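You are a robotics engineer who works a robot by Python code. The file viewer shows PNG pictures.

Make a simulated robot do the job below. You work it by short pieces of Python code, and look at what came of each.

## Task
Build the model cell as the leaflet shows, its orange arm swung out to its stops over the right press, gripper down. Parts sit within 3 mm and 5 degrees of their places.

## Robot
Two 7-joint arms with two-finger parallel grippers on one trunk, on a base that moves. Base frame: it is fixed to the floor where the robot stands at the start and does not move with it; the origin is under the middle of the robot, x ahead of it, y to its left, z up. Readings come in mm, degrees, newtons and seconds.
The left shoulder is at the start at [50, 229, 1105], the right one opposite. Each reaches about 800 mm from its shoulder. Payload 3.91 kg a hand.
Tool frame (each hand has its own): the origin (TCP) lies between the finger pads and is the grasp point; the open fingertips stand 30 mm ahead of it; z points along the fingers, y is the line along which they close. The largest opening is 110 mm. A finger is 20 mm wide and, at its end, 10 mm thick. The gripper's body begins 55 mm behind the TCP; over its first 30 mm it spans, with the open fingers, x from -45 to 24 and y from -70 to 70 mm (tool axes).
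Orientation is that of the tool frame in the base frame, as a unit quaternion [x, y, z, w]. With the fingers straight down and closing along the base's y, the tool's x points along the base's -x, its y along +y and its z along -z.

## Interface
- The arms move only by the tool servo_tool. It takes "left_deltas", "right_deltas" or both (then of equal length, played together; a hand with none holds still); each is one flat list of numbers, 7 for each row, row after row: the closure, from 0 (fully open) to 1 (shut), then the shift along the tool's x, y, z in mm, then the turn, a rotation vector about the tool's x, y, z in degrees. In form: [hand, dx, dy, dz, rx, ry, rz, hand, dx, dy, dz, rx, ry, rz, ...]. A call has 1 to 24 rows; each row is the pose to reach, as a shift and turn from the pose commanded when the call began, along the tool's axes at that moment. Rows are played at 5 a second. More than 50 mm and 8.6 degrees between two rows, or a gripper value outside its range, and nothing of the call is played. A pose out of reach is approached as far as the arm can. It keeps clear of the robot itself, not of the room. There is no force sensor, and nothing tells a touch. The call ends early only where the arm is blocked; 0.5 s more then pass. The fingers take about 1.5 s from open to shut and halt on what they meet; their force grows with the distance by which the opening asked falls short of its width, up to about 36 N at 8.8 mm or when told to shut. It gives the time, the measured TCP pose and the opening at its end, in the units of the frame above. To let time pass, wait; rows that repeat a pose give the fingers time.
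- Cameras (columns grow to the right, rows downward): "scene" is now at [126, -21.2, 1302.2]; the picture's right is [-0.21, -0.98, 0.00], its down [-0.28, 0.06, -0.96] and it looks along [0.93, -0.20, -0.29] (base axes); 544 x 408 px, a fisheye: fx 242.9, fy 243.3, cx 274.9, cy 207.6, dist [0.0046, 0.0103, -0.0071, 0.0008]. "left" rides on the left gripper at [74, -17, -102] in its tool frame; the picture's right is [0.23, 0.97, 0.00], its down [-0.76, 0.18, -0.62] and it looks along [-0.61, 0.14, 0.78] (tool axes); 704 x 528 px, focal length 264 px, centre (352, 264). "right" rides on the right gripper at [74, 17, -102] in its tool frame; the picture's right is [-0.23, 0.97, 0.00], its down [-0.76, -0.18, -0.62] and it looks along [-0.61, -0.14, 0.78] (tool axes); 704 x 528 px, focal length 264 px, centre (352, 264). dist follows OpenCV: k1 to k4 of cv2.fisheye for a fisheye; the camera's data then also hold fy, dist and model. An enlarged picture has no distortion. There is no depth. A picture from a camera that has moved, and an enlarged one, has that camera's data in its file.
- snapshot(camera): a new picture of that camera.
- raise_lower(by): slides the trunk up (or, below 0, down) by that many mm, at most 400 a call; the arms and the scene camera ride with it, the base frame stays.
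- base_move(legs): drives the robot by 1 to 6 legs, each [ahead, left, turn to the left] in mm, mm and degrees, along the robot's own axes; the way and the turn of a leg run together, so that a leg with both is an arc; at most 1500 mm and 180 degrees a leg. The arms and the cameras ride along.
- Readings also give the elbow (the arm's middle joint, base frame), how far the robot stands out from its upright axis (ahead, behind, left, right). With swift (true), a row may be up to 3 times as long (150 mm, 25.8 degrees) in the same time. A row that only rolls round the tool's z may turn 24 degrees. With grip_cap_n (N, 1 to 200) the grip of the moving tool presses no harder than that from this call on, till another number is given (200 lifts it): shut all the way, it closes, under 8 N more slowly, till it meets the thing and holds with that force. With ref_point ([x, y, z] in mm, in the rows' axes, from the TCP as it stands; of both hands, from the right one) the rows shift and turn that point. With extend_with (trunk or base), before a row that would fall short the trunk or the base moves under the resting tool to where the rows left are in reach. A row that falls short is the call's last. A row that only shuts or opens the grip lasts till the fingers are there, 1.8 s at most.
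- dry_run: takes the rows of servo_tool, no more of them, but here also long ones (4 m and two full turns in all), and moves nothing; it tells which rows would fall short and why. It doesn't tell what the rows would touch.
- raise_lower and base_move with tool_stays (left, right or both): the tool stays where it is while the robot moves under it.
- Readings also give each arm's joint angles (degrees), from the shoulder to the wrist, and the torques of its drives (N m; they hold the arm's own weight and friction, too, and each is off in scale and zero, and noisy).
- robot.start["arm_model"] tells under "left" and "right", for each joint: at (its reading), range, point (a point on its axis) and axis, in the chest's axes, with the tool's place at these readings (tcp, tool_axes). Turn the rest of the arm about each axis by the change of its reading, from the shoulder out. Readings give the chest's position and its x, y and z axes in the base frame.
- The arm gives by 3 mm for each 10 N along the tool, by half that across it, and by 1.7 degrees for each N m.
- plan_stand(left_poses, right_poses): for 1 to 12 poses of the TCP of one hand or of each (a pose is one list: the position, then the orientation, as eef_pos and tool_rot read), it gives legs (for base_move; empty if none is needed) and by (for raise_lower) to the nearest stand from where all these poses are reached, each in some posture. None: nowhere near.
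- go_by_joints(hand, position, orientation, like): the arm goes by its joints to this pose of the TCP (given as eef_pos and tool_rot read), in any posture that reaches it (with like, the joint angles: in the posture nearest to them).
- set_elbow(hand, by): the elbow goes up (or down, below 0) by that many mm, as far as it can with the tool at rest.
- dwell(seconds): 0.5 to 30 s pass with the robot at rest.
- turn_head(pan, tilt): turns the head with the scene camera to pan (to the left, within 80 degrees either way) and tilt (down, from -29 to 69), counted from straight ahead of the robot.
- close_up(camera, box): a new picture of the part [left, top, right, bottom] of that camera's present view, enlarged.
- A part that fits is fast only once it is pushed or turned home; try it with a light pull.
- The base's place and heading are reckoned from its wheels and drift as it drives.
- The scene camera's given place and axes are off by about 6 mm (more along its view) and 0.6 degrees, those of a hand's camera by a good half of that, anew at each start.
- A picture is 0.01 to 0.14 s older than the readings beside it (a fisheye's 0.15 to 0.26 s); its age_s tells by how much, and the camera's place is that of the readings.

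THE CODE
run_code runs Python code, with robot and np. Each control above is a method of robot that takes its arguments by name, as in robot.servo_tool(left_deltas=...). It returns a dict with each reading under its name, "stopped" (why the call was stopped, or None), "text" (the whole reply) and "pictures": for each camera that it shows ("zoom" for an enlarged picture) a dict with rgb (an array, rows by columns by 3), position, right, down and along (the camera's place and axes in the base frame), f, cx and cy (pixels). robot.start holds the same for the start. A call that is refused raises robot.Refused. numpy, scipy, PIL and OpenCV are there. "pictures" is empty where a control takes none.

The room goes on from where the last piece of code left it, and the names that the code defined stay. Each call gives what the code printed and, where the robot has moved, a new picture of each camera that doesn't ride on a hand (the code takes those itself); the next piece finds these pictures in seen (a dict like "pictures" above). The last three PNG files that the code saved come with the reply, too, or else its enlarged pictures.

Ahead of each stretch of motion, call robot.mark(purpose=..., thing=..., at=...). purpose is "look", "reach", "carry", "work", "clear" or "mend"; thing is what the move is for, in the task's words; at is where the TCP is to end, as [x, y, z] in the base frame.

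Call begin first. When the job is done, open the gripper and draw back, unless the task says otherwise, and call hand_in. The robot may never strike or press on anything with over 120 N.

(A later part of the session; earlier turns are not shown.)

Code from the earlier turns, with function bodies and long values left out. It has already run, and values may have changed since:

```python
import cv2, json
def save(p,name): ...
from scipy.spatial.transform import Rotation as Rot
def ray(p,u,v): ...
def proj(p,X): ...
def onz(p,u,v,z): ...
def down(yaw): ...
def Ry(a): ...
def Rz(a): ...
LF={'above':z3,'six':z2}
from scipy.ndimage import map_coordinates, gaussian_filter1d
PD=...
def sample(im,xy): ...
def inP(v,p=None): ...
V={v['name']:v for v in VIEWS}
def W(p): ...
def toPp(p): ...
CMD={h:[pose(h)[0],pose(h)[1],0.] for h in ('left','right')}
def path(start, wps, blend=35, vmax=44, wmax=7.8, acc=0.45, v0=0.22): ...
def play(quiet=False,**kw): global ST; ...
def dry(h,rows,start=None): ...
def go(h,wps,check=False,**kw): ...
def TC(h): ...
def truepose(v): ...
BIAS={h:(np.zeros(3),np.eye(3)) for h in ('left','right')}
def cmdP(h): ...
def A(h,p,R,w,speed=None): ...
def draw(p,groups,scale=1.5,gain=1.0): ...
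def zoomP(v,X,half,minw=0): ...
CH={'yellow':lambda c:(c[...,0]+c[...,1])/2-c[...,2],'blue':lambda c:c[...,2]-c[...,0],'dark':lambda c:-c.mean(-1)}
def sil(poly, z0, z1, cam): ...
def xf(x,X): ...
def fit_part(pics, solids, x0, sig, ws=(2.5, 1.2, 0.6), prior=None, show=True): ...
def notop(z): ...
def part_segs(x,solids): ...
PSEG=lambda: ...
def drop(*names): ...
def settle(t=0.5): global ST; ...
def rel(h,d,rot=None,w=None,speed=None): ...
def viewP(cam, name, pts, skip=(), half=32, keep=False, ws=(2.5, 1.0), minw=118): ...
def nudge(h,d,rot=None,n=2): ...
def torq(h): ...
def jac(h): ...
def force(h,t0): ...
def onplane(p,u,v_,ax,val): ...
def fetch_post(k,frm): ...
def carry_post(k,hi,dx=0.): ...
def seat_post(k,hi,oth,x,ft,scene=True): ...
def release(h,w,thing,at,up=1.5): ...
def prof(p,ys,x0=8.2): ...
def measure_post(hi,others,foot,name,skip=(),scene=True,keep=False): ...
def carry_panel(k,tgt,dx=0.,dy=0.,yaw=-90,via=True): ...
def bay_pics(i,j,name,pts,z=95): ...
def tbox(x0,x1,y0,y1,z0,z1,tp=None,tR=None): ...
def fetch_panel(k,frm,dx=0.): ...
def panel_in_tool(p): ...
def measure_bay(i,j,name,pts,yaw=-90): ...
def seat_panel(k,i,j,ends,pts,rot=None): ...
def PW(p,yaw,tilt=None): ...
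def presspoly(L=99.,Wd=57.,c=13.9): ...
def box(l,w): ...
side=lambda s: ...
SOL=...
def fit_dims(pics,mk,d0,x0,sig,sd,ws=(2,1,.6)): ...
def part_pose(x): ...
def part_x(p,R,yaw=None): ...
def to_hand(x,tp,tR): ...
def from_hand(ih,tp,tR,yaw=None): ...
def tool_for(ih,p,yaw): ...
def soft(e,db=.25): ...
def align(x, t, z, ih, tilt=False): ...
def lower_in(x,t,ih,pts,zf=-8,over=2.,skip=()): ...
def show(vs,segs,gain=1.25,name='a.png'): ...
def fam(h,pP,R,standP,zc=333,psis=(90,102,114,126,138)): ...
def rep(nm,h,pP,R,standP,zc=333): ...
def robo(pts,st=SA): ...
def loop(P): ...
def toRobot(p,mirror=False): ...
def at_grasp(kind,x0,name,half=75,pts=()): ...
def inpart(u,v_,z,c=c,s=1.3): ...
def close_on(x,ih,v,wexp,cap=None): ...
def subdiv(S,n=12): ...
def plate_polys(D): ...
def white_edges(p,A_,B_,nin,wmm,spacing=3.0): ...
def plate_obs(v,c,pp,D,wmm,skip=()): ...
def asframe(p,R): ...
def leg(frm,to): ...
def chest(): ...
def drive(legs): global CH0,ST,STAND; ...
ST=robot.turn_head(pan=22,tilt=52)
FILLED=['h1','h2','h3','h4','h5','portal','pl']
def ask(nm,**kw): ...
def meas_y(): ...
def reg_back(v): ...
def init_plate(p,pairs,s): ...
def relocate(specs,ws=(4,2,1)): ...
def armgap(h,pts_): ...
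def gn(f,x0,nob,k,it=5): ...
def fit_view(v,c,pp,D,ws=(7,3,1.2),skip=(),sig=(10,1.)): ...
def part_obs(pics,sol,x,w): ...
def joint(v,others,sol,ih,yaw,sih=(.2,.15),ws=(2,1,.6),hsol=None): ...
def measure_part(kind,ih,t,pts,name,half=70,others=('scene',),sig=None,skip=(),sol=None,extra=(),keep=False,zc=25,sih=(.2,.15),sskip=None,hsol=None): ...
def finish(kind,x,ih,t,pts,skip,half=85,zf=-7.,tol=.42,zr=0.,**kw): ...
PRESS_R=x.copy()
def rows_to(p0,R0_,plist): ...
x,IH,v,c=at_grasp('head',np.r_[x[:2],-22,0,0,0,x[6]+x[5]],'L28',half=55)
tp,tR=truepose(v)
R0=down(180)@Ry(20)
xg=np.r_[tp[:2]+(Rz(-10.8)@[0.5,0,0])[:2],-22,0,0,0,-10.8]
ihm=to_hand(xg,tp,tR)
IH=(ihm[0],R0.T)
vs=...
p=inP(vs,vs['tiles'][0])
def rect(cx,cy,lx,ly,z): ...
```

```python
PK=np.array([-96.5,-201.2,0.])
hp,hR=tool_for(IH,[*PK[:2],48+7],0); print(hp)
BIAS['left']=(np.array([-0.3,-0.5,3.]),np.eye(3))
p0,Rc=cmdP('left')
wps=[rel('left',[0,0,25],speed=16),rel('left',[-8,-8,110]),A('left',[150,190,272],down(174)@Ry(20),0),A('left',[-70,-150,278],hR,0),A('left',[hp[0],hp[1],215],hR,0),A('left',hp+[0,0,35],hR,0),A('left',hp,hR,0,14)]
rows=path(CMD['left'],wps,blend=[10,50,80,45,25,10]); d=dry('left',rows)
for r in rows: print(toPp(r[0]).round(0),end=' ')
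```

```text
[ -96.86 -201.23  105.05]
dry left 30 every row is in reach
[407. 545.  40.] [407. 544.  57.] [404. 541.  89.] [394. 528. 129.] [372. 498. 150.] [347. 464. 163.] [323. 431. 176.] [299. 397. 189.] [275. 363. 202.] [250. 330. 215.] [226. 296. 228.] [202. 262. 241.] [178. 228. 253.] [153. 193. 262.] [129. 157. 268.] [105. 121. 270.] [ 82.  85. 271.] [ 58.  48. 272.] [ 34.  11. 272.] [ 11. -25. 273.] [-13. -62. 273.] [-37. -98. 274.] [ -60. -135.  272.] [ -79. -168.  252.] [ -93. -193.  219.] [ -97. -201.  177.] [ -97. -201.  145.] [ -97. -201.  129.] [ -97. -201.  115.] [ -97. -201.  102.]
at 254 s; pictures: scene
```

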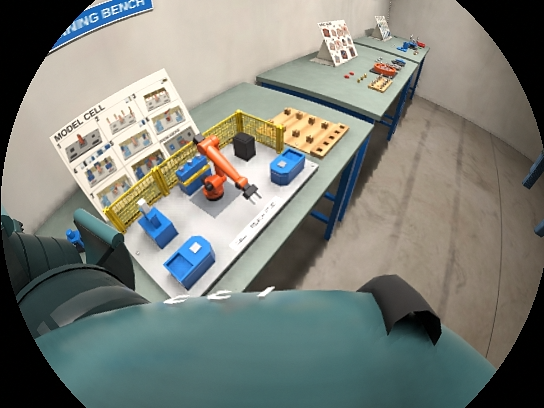

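```python
robot.mark(purpose='carry',thing='press head to the right press',at=W(hp-[0,0,17]).tolist())
play(left=rows); settle()
SOL['head']=[(box(46,36),0,10,'dark',SOL['head'][0][4]),(box(46,36),47,54.5,'blue',SOL['head'][1][4])]
PTS=[[x_,y_,0] for x_,y_ in [(-150,-230),(-150,-120),(-150,0),(-100,-260),(-30,-260),(0,-55),(-40,0)]]
v=viewP('left','L29',[[-96,-190,50,55]]+PTS,skip=FILLED); tp,tR=truepose(v); xx=from_hand(IH,tp,tR,0); print(xx)
vs=viewP('scene','S41',[[-96,-190,60,55]]+[[x_,y_,0] for x_,y_ in [(-170,-230),(-170,0),(-170,230),(-170,-120),(-170,120),(-60,250),(100,250)]],skip=FILLED)
segs=lambda x:[(part_segs(x,SOL['head']),(255,0,0)),(list(part_segs(PRESS_R,SOL['press']))+rect(*PK[:2],47,37,48),(0,255,0))]
save(draw(inP(v,v['tiles'][0]),segs(xx),1.5,1.3),'a.png'); save(draw(inP(vs,vs['tiles'][0]),segs(xx),1.8,1.3),'b.png')
```

```text
left P [ -94.3 -203.3  106.8] err [ 2.5 -2.4  4.7] [-0.01 -0.06  0.51] w 35.2 q [  94.   17. -109.   61.  -95.   87.  121.] chest z 1204.9 t 261.6
Traceback (most recent call last):
  File "code132", line 3, in <module>
    SOL['head']=[(box(46,36),0,10,'dark',SOL['head'][0][4]),(box(46,36),47,54.5,'blue',SOL['head'][1][4])]
                  ~~~^^^^^^^
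  File "code79", line 7, in box
    def box(l,w): return rect(-l/2,l/2,-w/2,w/2)
                         ~~~~^^^^^^^^^^^^^^^^^^^
TypeError: rect() missing 1 required positional argument: 'z'
at 262 s; pictures: scene
```

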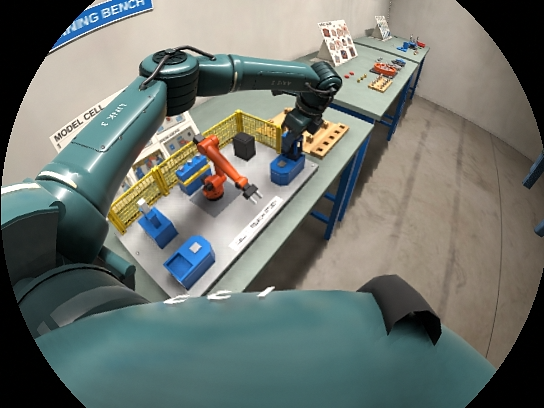

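```python
rect3=rect
def rect(x0,x1,y0,y1): return [(x0,y0),(x1,y0),(x1,y1),(x0,y1)]
SOL['head']=[(box(46,36),0,10,'dark',SOL['head'][0][4]),(box(46,36),47,54.5,'blue',SOL['head'][1][4])]
PTS=[[x_,y_,0] for x_,y_ in [(-150,-230),(-150,-120),(-150,0),(-100,-260),(-30,-260),(0,-55),(-40,0)]]
v=viewP('left','L29',[[-96,-190,50,55]]+PTS,skip=FILLED); tp,tR=truepose(v); xx=from_hand(IH,tp,tR,0); print(xx)
SPTS=[[x_,y_,0] for x_,y_ in [(-170,-230),(-170,0),(-170,230),(-170,-120),(-170,120),(-60,250),(100,250)]]
vs=viewP('scene','S41',[[-96,-190,60,55]]+SPTS,skip=FILLED)
segs=lambda x:[(part_segs(x,SOL['head']),(255,0,0)),(list(part_segs(PRESS_R,SOL['press']))+rect3(*PK[:2],47,37,48),(0,255,0))]
save(draw(inP(v,v['tiles'][0]),segs(xx),1.5,1.3),'a.png'); save(draw(inP(vs,vs['tiles'][0]),segs(xx),1.8,1.3),'b.png')
```

```text
L29 dn [-0.08  1.34  1.48 -0.15 -0.1   0.05] 41 0.11 ['mat', 'out']
[ -94.39 -202.25   56.03    0.01    0.04    0.36    0.  ]
S41 dn [ 0.46 -0.28  0.74 -0.01  0.05  0.05] 132 0.04 ['out']
at 262 s; pictures: a.png, b.png
```

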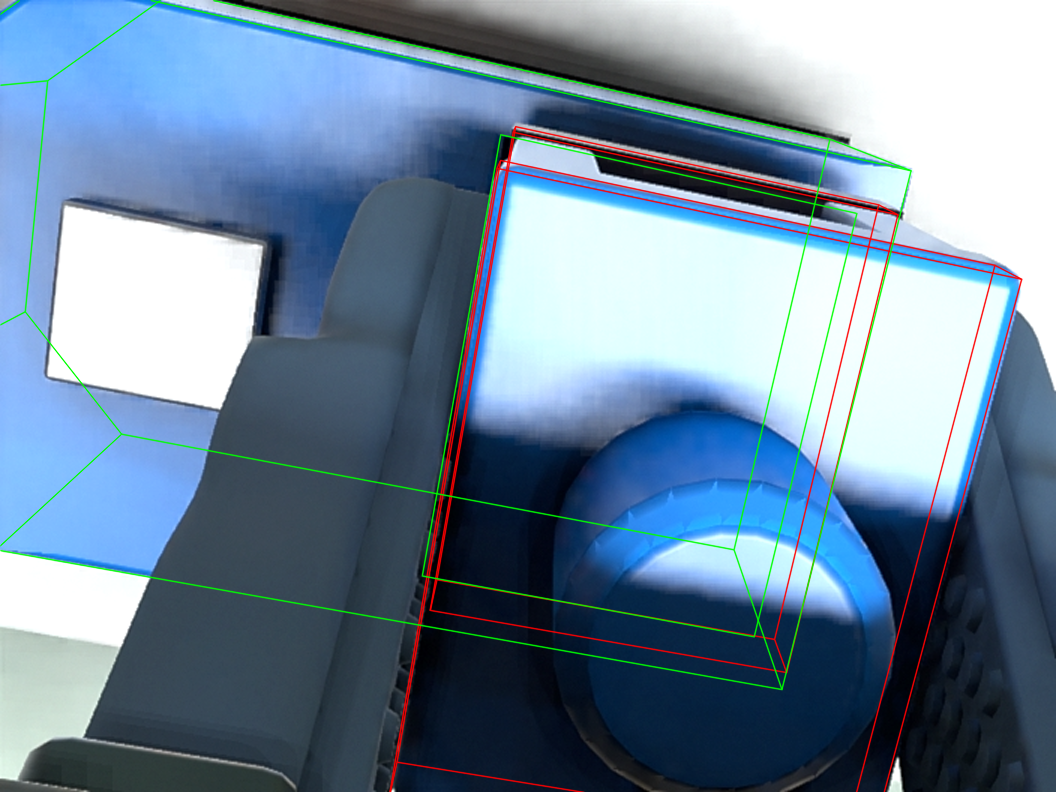

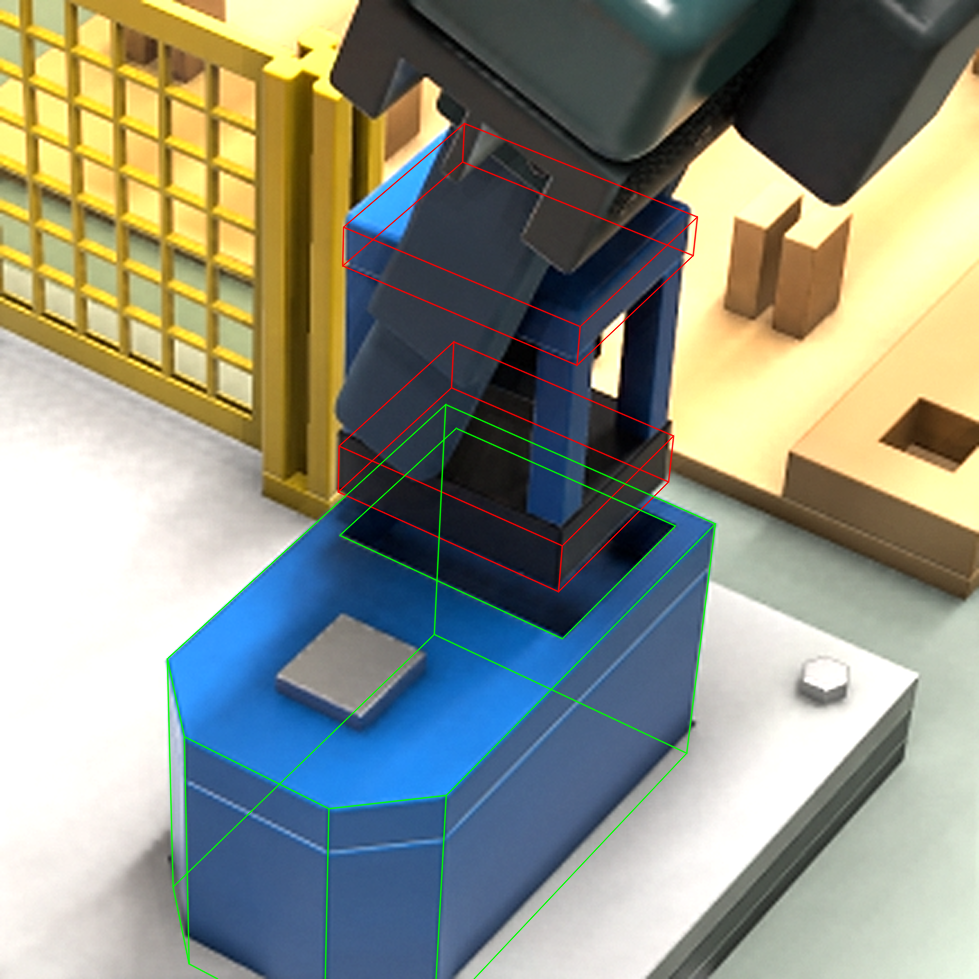

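```python
nudge('left',[-2.0,1.0,-5.5],[0,0,-0.3])
def look_head(PK,PRS,name,pts,spts):
    v=viewP('left',name,[[PK[0],PK[1]*.955,50,55]]+pts,skip=FILLED); tp,tR=truepose(v); xx=from_hand(IH,tp,tR,0); print('head by hand camera',xx,'error',PK[:2]-xx[:2])
    vs=viewP('scene',name+'s',[[PK[0],PK[1],55,42]]+spts,skip=FILLED)
    sg=[(part_segs(xx,SOL['head'][:1]),(255,0,0)),(list(part_segs(PRS,SOL['press']))+rect3(*PK[:2],47,37,48),(0,255,0))]
    save(draw(inP(v,v['tiles'][0]),sg,1.5,1.3),'a.png'); save(draw(inP(vs,vs['tiles'][0]),sg,1.8,1.8),'b.png'); save(draw(inP(vs,vs['tiles'][0]),[],1.8,2.2),'c.png'); return xx,v,vs
xx,v,vs=look_head(PK,PRESS_R,'L30',PTS,SPTS)
```

```text
left P [ -94.5 -201.8  100.2] err [ 4.3 -1.7  3.6] [-0.05  0.06  0.34] w 35.2 q [  94.   17. -109.   61.  -96.   86.  121.] chest z 1204.9 t 263.3
L30 dn [-0.35 -0.06 -0.06  0.   -0.01 -0.03] 18 0.04 ['mat', 'out']
head by hand camera [ -93.41 -200.93   50.25   -0.02   -0.09   -0.12    0.  ] error [-3.09 -0.27]
L30s dn [ 0.47 -0.28  0.74 -0.01  0.05  0.05] 131 0.04 ['out']
at 263 s; pictures: scene, a.png, b.png, c.png
```

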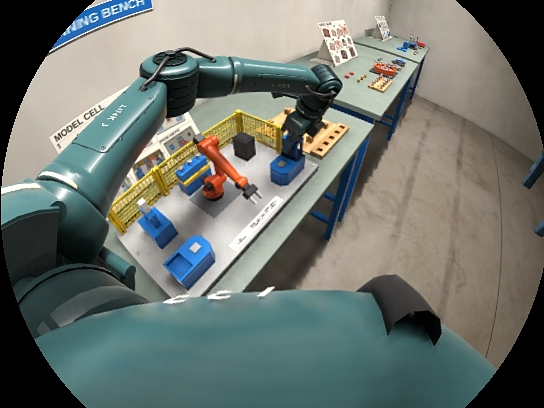

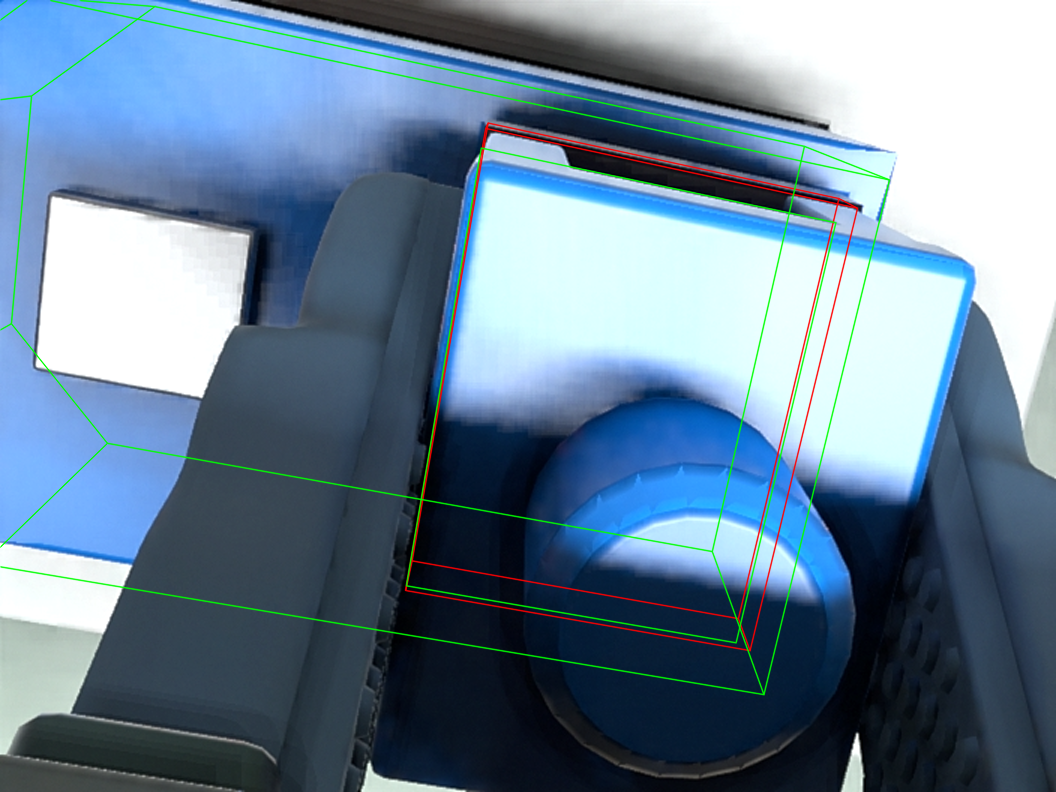

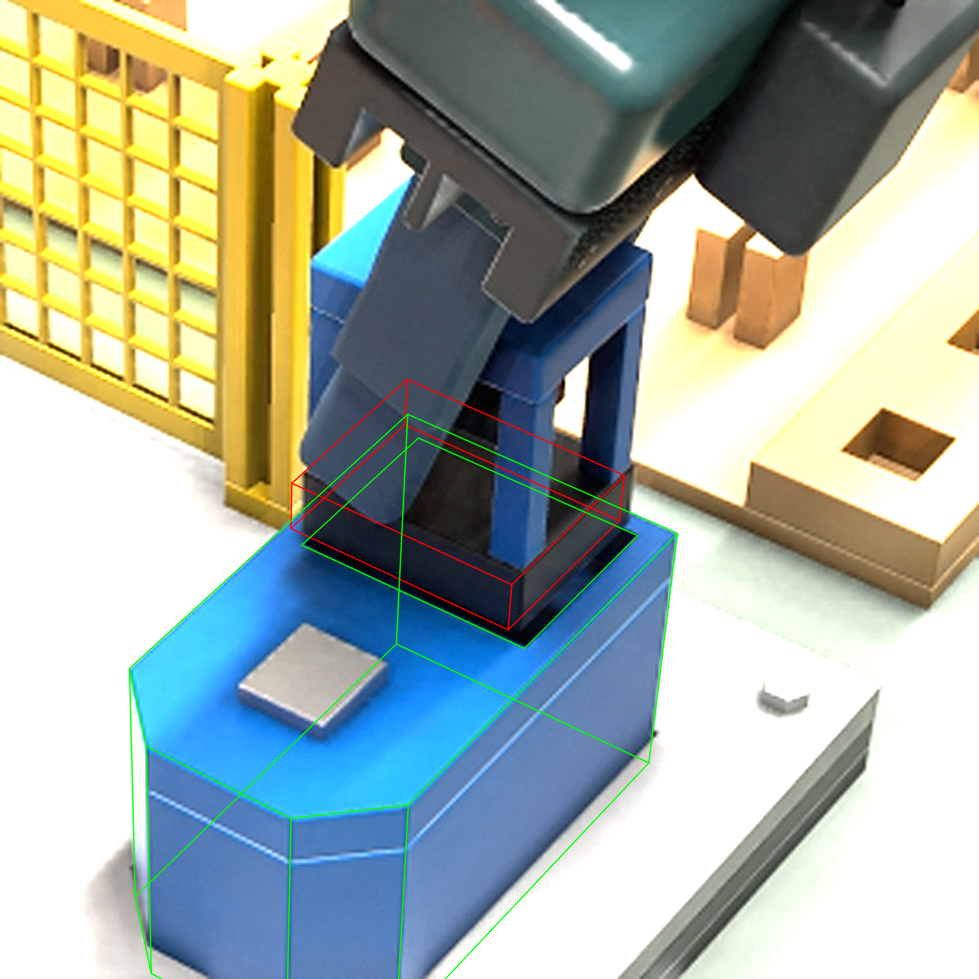

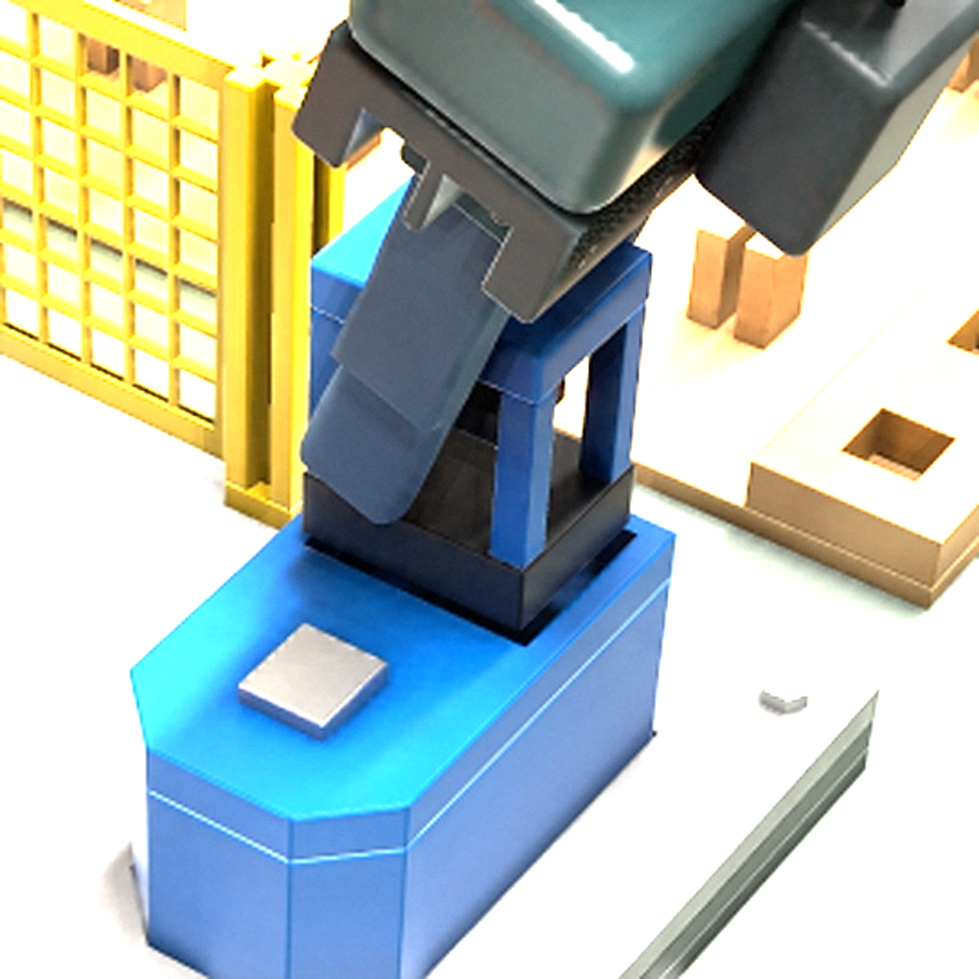

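```python
def edge_pts(p,A_,B_,wmm=3.5,n=12,chan=None,sign=0):
    # strongest edge along the normal, in grey
    A_,B_=np.array(A_,float),np.array(B_,float); out=[]
    for t in np.linspace(0,1,n):
        X=A_+t*(B_-A_); uv=proj(p,X)[0]; tg=proj(p,X+(B_-A_)/np.linalg.norm(B_-A_))[0]-uv; tg/=np.linalg.norm(tg); nv=np.array([-tg[1],tg[0]])
        w=wmm*p['f']/((X-p['position'])@p['along']); s=np.arange(-w,w,.25); xy=uv+s[:,None,None]*nv+np.arange(-2,3)[None,:,None]*tg
        c=sample(p['rgb'],xy).mean(1); g=CH[chan](c) if chan else c.mean(-1); d=gaussian_filter1d(g,3,order=1); d=np.abs(d) if sign==0 else d*sign
        i=int(np.argmax(d)); q=uv+s[i]*nv; out.append(onz(p,q[0],q[1],X[2]))
    return np.array(out)
p=inP(v,v['tiles'][0])
x1=fit_part([p],[(SOL['press'][0][0],0,55,'blue')],PRESS_R+[2.6,0,0,0,0,0,0],[2,2,.7,.1,.1,.5],ws=(2,1,.6))
for nm,u,z in [('press far-right',(895,152),48.15),('press far edge',(400,46),48.15),('press near edge',(60,552),48.15),('pad FL',(52,192),52),('pad FR',(257,231),52),('pad NL',(35,368),52),('head FL',(487,124),xx[2]+5),('head FR',(861,207),xx[2]+13),('pocket FR',(850,193),48.15)]:
    print(nm,onz(p,u[0]/1.5,u[1]/1.5,z))
p=inP(V['L29'],V['L29']['tiles'][0])
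for nm,u,z in [('press far-right',(911,171),48.15),('pad FL',(65,201),52),('pad FR',(270,241),52),('pad NL',(47,377),52),('pocket FL',(501,135),48.15)]:
    print(nm,onz(p,u[0]/1.5,u[1]/1.5,z))
p=inP(vs,vs['tiles'][0])
for nm,u,z in [('head near bottom',(522,627),xx[2]),('head right bottom',(629,520),xx[2]),('head left bottom',(304,531),xx[2]),('pocket near',(525,645),48.15),('pocket right',(636,534),48.15),('pocket left',(304,546),48.15)]:
    print(nm,onz(p,u[0]/1.8,u[1]/1.8,z))
print(ray(p,522/1.8,627/1.8))
```

```text
part [ -95.02 -174.77   -7.38    0.07    0.02    0.32   90.  ] sd [0.05 0.2  0.65 0.09 0.1  0.09] [(12, -0.07), (14, -0.32), (3, -0.91), (2, -0.02)]
press far-right [ -64.88 -223.95   48.15]
press far edge [ -65.05 -173.26   48.15]
press near edge [-122.83 -146.26   48.15]
pad FL [ -85.14 -142.93   52.  ]
pad FR [ -84.96 -162.58   52.  ]
pad NL [-102.67 -142.91   52.  ]
head FL [ -70.22 -182.94   55.25]
head FR [ -70.12 -218.63   63.25]
pocket FR [ -69.78 -220.39   48.15]
press far-right [ -67.71 -224.11   48.15]
pad FL [ -87.7  -142.86   52.  ]
pad FR [ -87.45 -162.52   52.  ]
pad NL [-105.24 -142.88   52.  ]
pocket FL [ -73.   -182.75   48.15]
head near bottom [-117.88 -184.87   50.25]
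head right bottom [-117.72 -220.01   50.25]
head left bottom [ -72.59 -183.82   50.25]
pocket near [-119.63 -183.37   48.15]
pocket right [-119.55 -219.76   48.15]
pocket left [ -73.51 -182.57   48.15]
(array([-361.67,  240.7 ,  470.15]), array([ 0.38, -0.66, -0.65]))
at 263 s; pictures: none, as the robot has not moved
```

```python
t0=torq('left'); z0=ST['left_eef_pos'][2]
go('left',[rel('left',[-0.55,-0.3,-1.5],speed=3),rel('left',[-0.55,-0.3,-6],speed=3)],v0=.05,blend=0); settle(); print('F',force('left',t0),'down',z0-ST['left_eef_pos'][2])
vs=viewP('scene','S42',[[PK[0],PK[1],55,42]]+SPTS,skip=FILLED); save(draw(inP(vs,vs['tiles'][0]),[],1.8,2.2),'c.png')
v=viewP('left','L31',[[PK[0],PK[1]*.955,50,55]]+PTS,skip=FILLED); save(draw(inP(v,v['tiles'][0]),[],1.5,1.3),'a.png')
```

```text
left P [ -96.2 -200.6   94.9] err [ 3.  -0.3  4.3] [-0.16  0.05  0.32] w 35.2 q [  93.   17. -109.   61.  -96.   86.  121.] chest z 1204.9 t 264.2
F [-2.83  0.49 -0.36] down 5.300000000000068
S42 dn [ 0.47 -0.3   0.59 -0.01  0.05  0.05] 132 0.03 ['out']
L31 dn [-1.5   0.98  1.63 -0.09 -0.08  0.04] 40 0.05 ['mat', 'out']
at 265 s; pictures: scene, c.png, a.png
```

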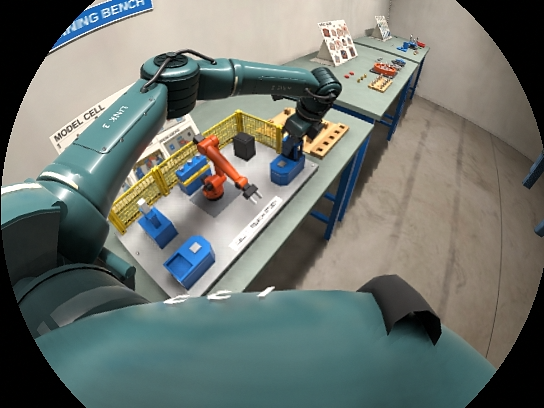

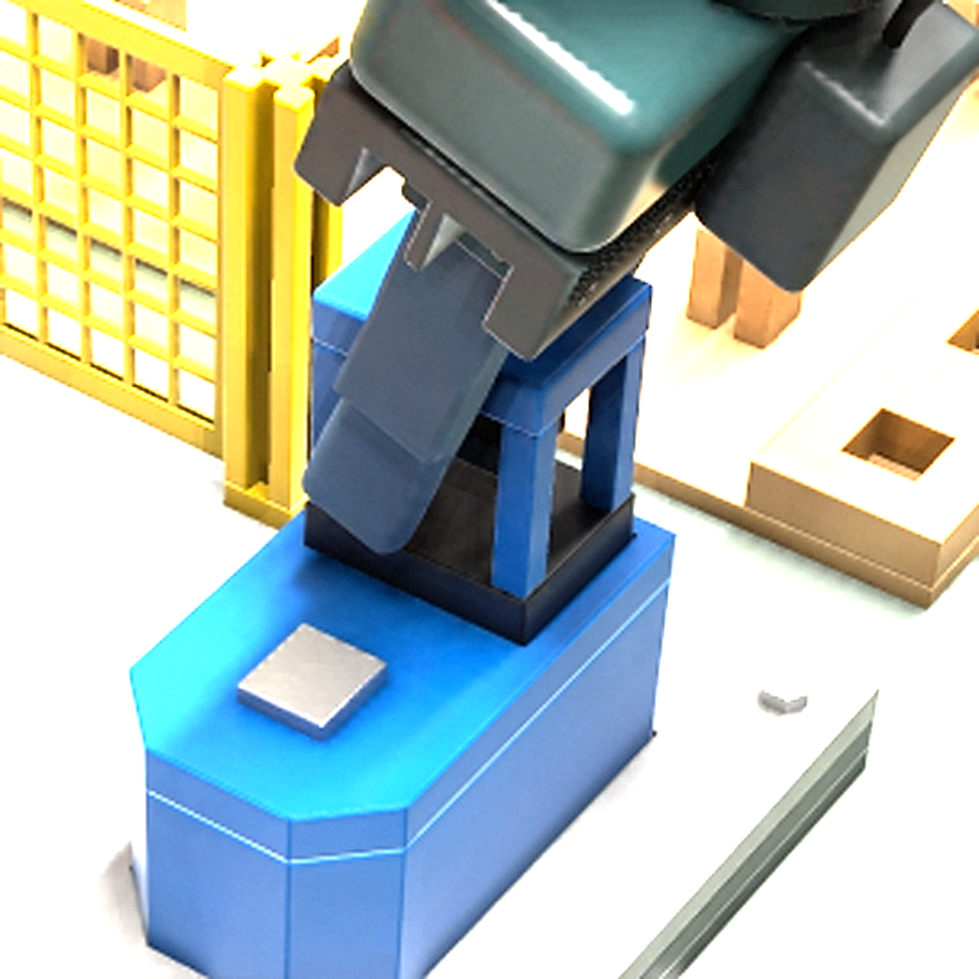

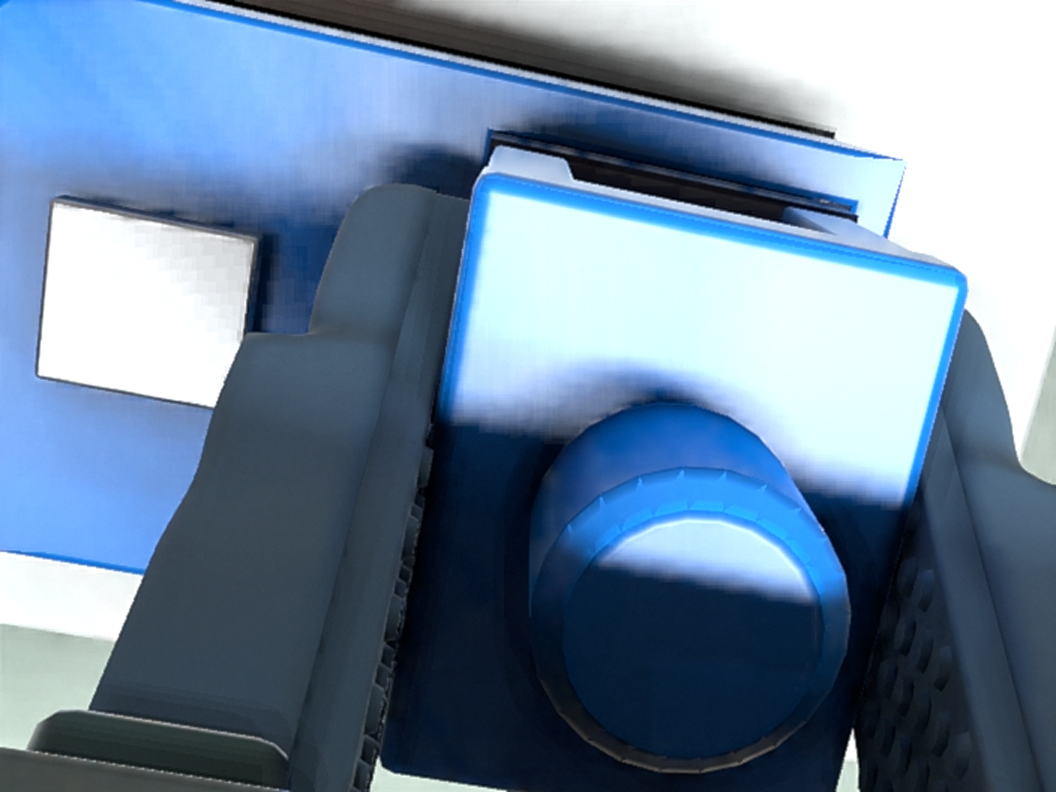

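```python
z0=ST['left_eef_pos'][2]
go('left',[rel('left',[0.1,0,-9.5],speed=3.5)],v0=.05); settle(); print('F',force('left',t0),'down',z0-ST['left_eef_pos'][2])
vs=viewP('scene','S43',[[PK[0],PK[1],55,42]]+SPTS,skip=FILLED); p=inP(vs,vs['tiles'][0]); save(draw(p,[],1.8,2.2),'c.png')
v=viewP('left','L32',[[PK[0],PK[1]*.955,50,55]]+PTS,skip=FILLED); tp,tR=truepose(v); print(from_hand(IH,tp,tR,0))
```

```text
left P [ -95.7 -199.8   89.7] err [3.3 0.5 8.6] [-0.24 -0.29  0.18] w 35.2 q [  92.   16. -109.   60.  -96.   85.  121.] chest z 1203.6 t 265.5
F [  1.09  -2.33 -10.15] down 5.199999999999932
S43 dn [ 0.39 -0.12  0.62  0.    0.06  0.03] 132 0.04 ['out']
L32 dn [-0.46  0.4   1.45 -0.08 -0.06  0.06] 42 0.07 ['mat', 'out']
[ -96.62 -200.89   39.11   -0.11   -0.2    -0.06    0.  ]
at 266 s; pictures: scene, c.png
```

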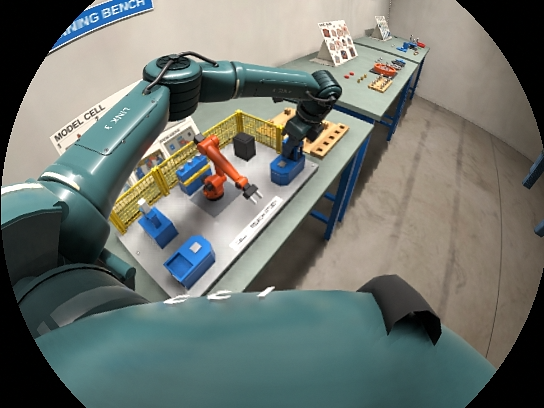

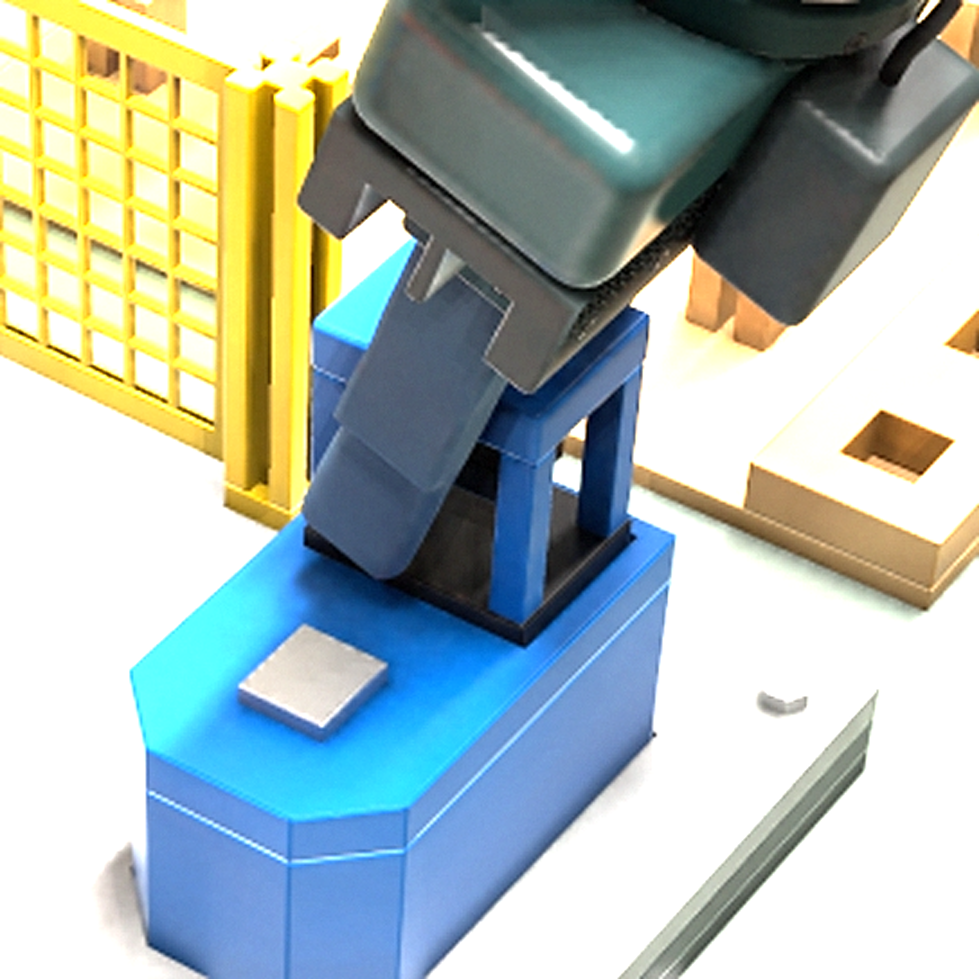

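```python
HEAD_R=from_hand(IH,tp,tR,0)
vA=viewP('scene','ARM1',[[-55,0,100,125],[5,-10,150,55],[-115,-4,100,55],[5,0,50,65]]+SPTS,skip=FILLED)
save(draw(inP(vA,vA['tiles'][0]),[],2.0,1.2),'a.png')
save(np.hstack([draw(inP(vA,vA['tiles'][i]),[],1.2,1.3) for i in (1,2,3)]),'b.png')
print({k:(type(LF[k]), LF[k]['rgb'].shape if isinstance(LF[k],dict) else LF[k].shape) for k in LF})
g=lambda k: LF[k]['rgb'] if isinstance(LF[k],dict) else LF[k]
save(np.hstack([cv2.resize(g(k),(700,int(700*g(k).shape[0]/g(k).shape[1]))) for k in ('six','seven','final')]),'c.png')
```

```text
ARM1 dn [ 0.67 -0.3   0.46 -0.    0.04  0.04] 191 0.05 ['mat', 'out']
{'above': (<class 'dict'>, (528, 704, 3)), 'six': (<class 'dict'>, (544, 544, 3)), 'seven': (<class 'dict'>, (544, 544, 3)), 'final': (<class 'dict'>, (544, 544, 3)), 'one': (<class 'dict'>, (544, 544, 3))}
at 266 s; pictures: a.png, b.png
```

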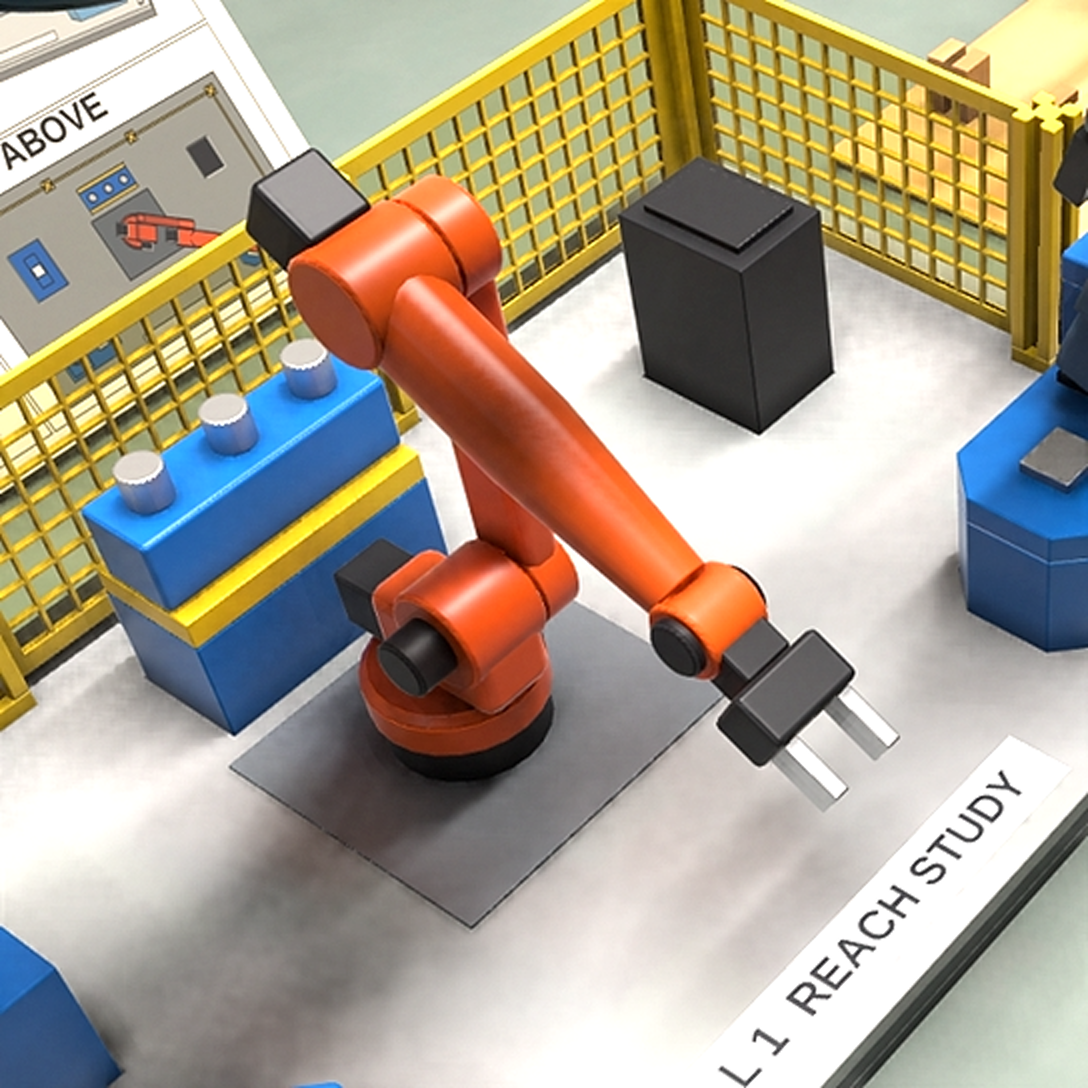

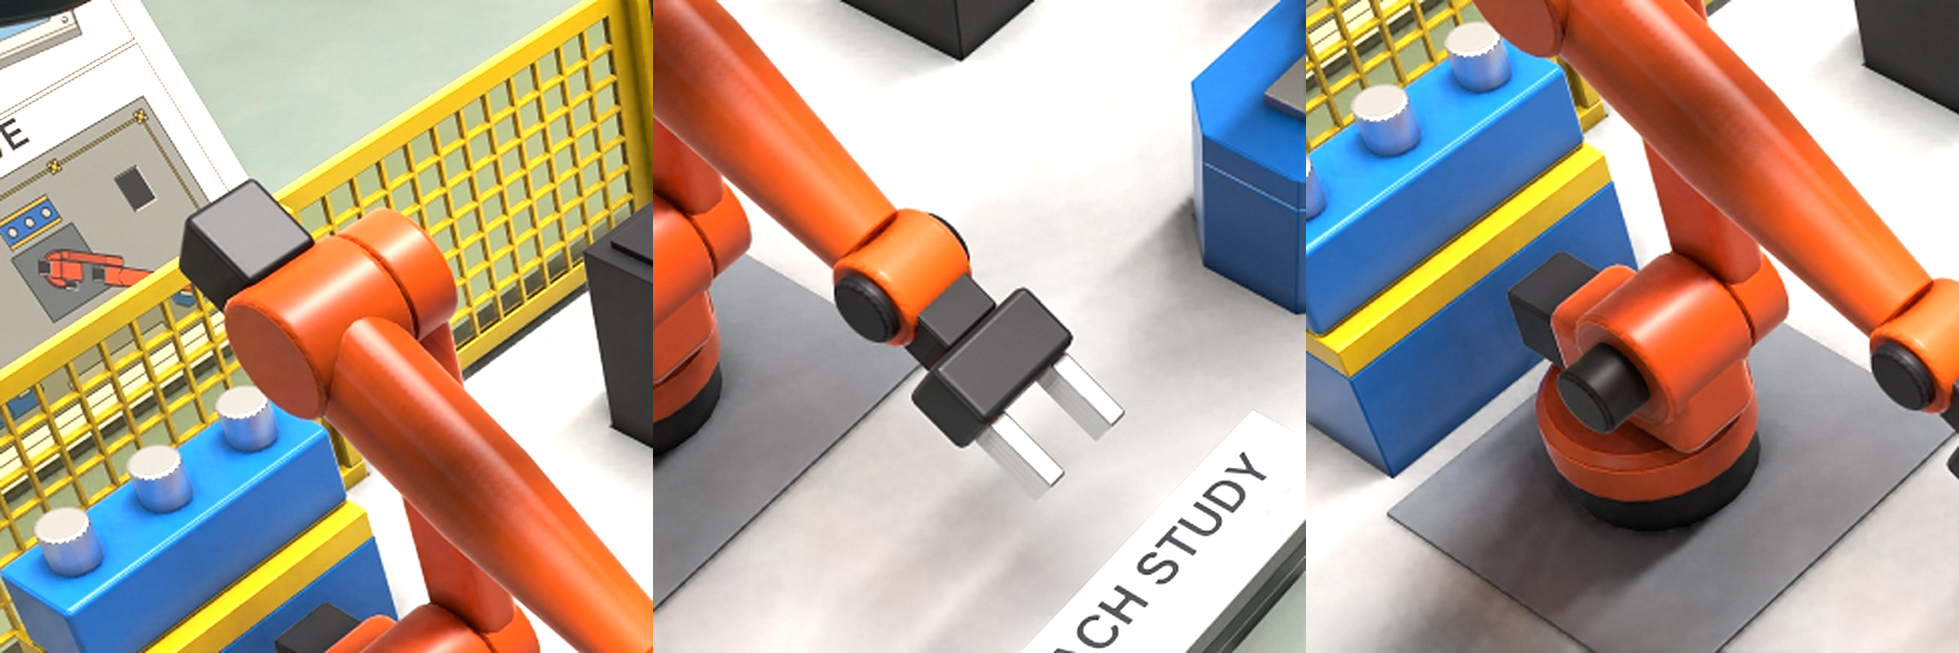

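```python
for k,n in (('six','a.png'),('seven','b.png'),('final','c.png')): save(cv2.resize(g(k),None,fx=1.8,fy=1.8,interpolation=cv2.INTER_CUBIC),n)
```

```text
at 266 s; pictures: a.png, b.png, c.png
```

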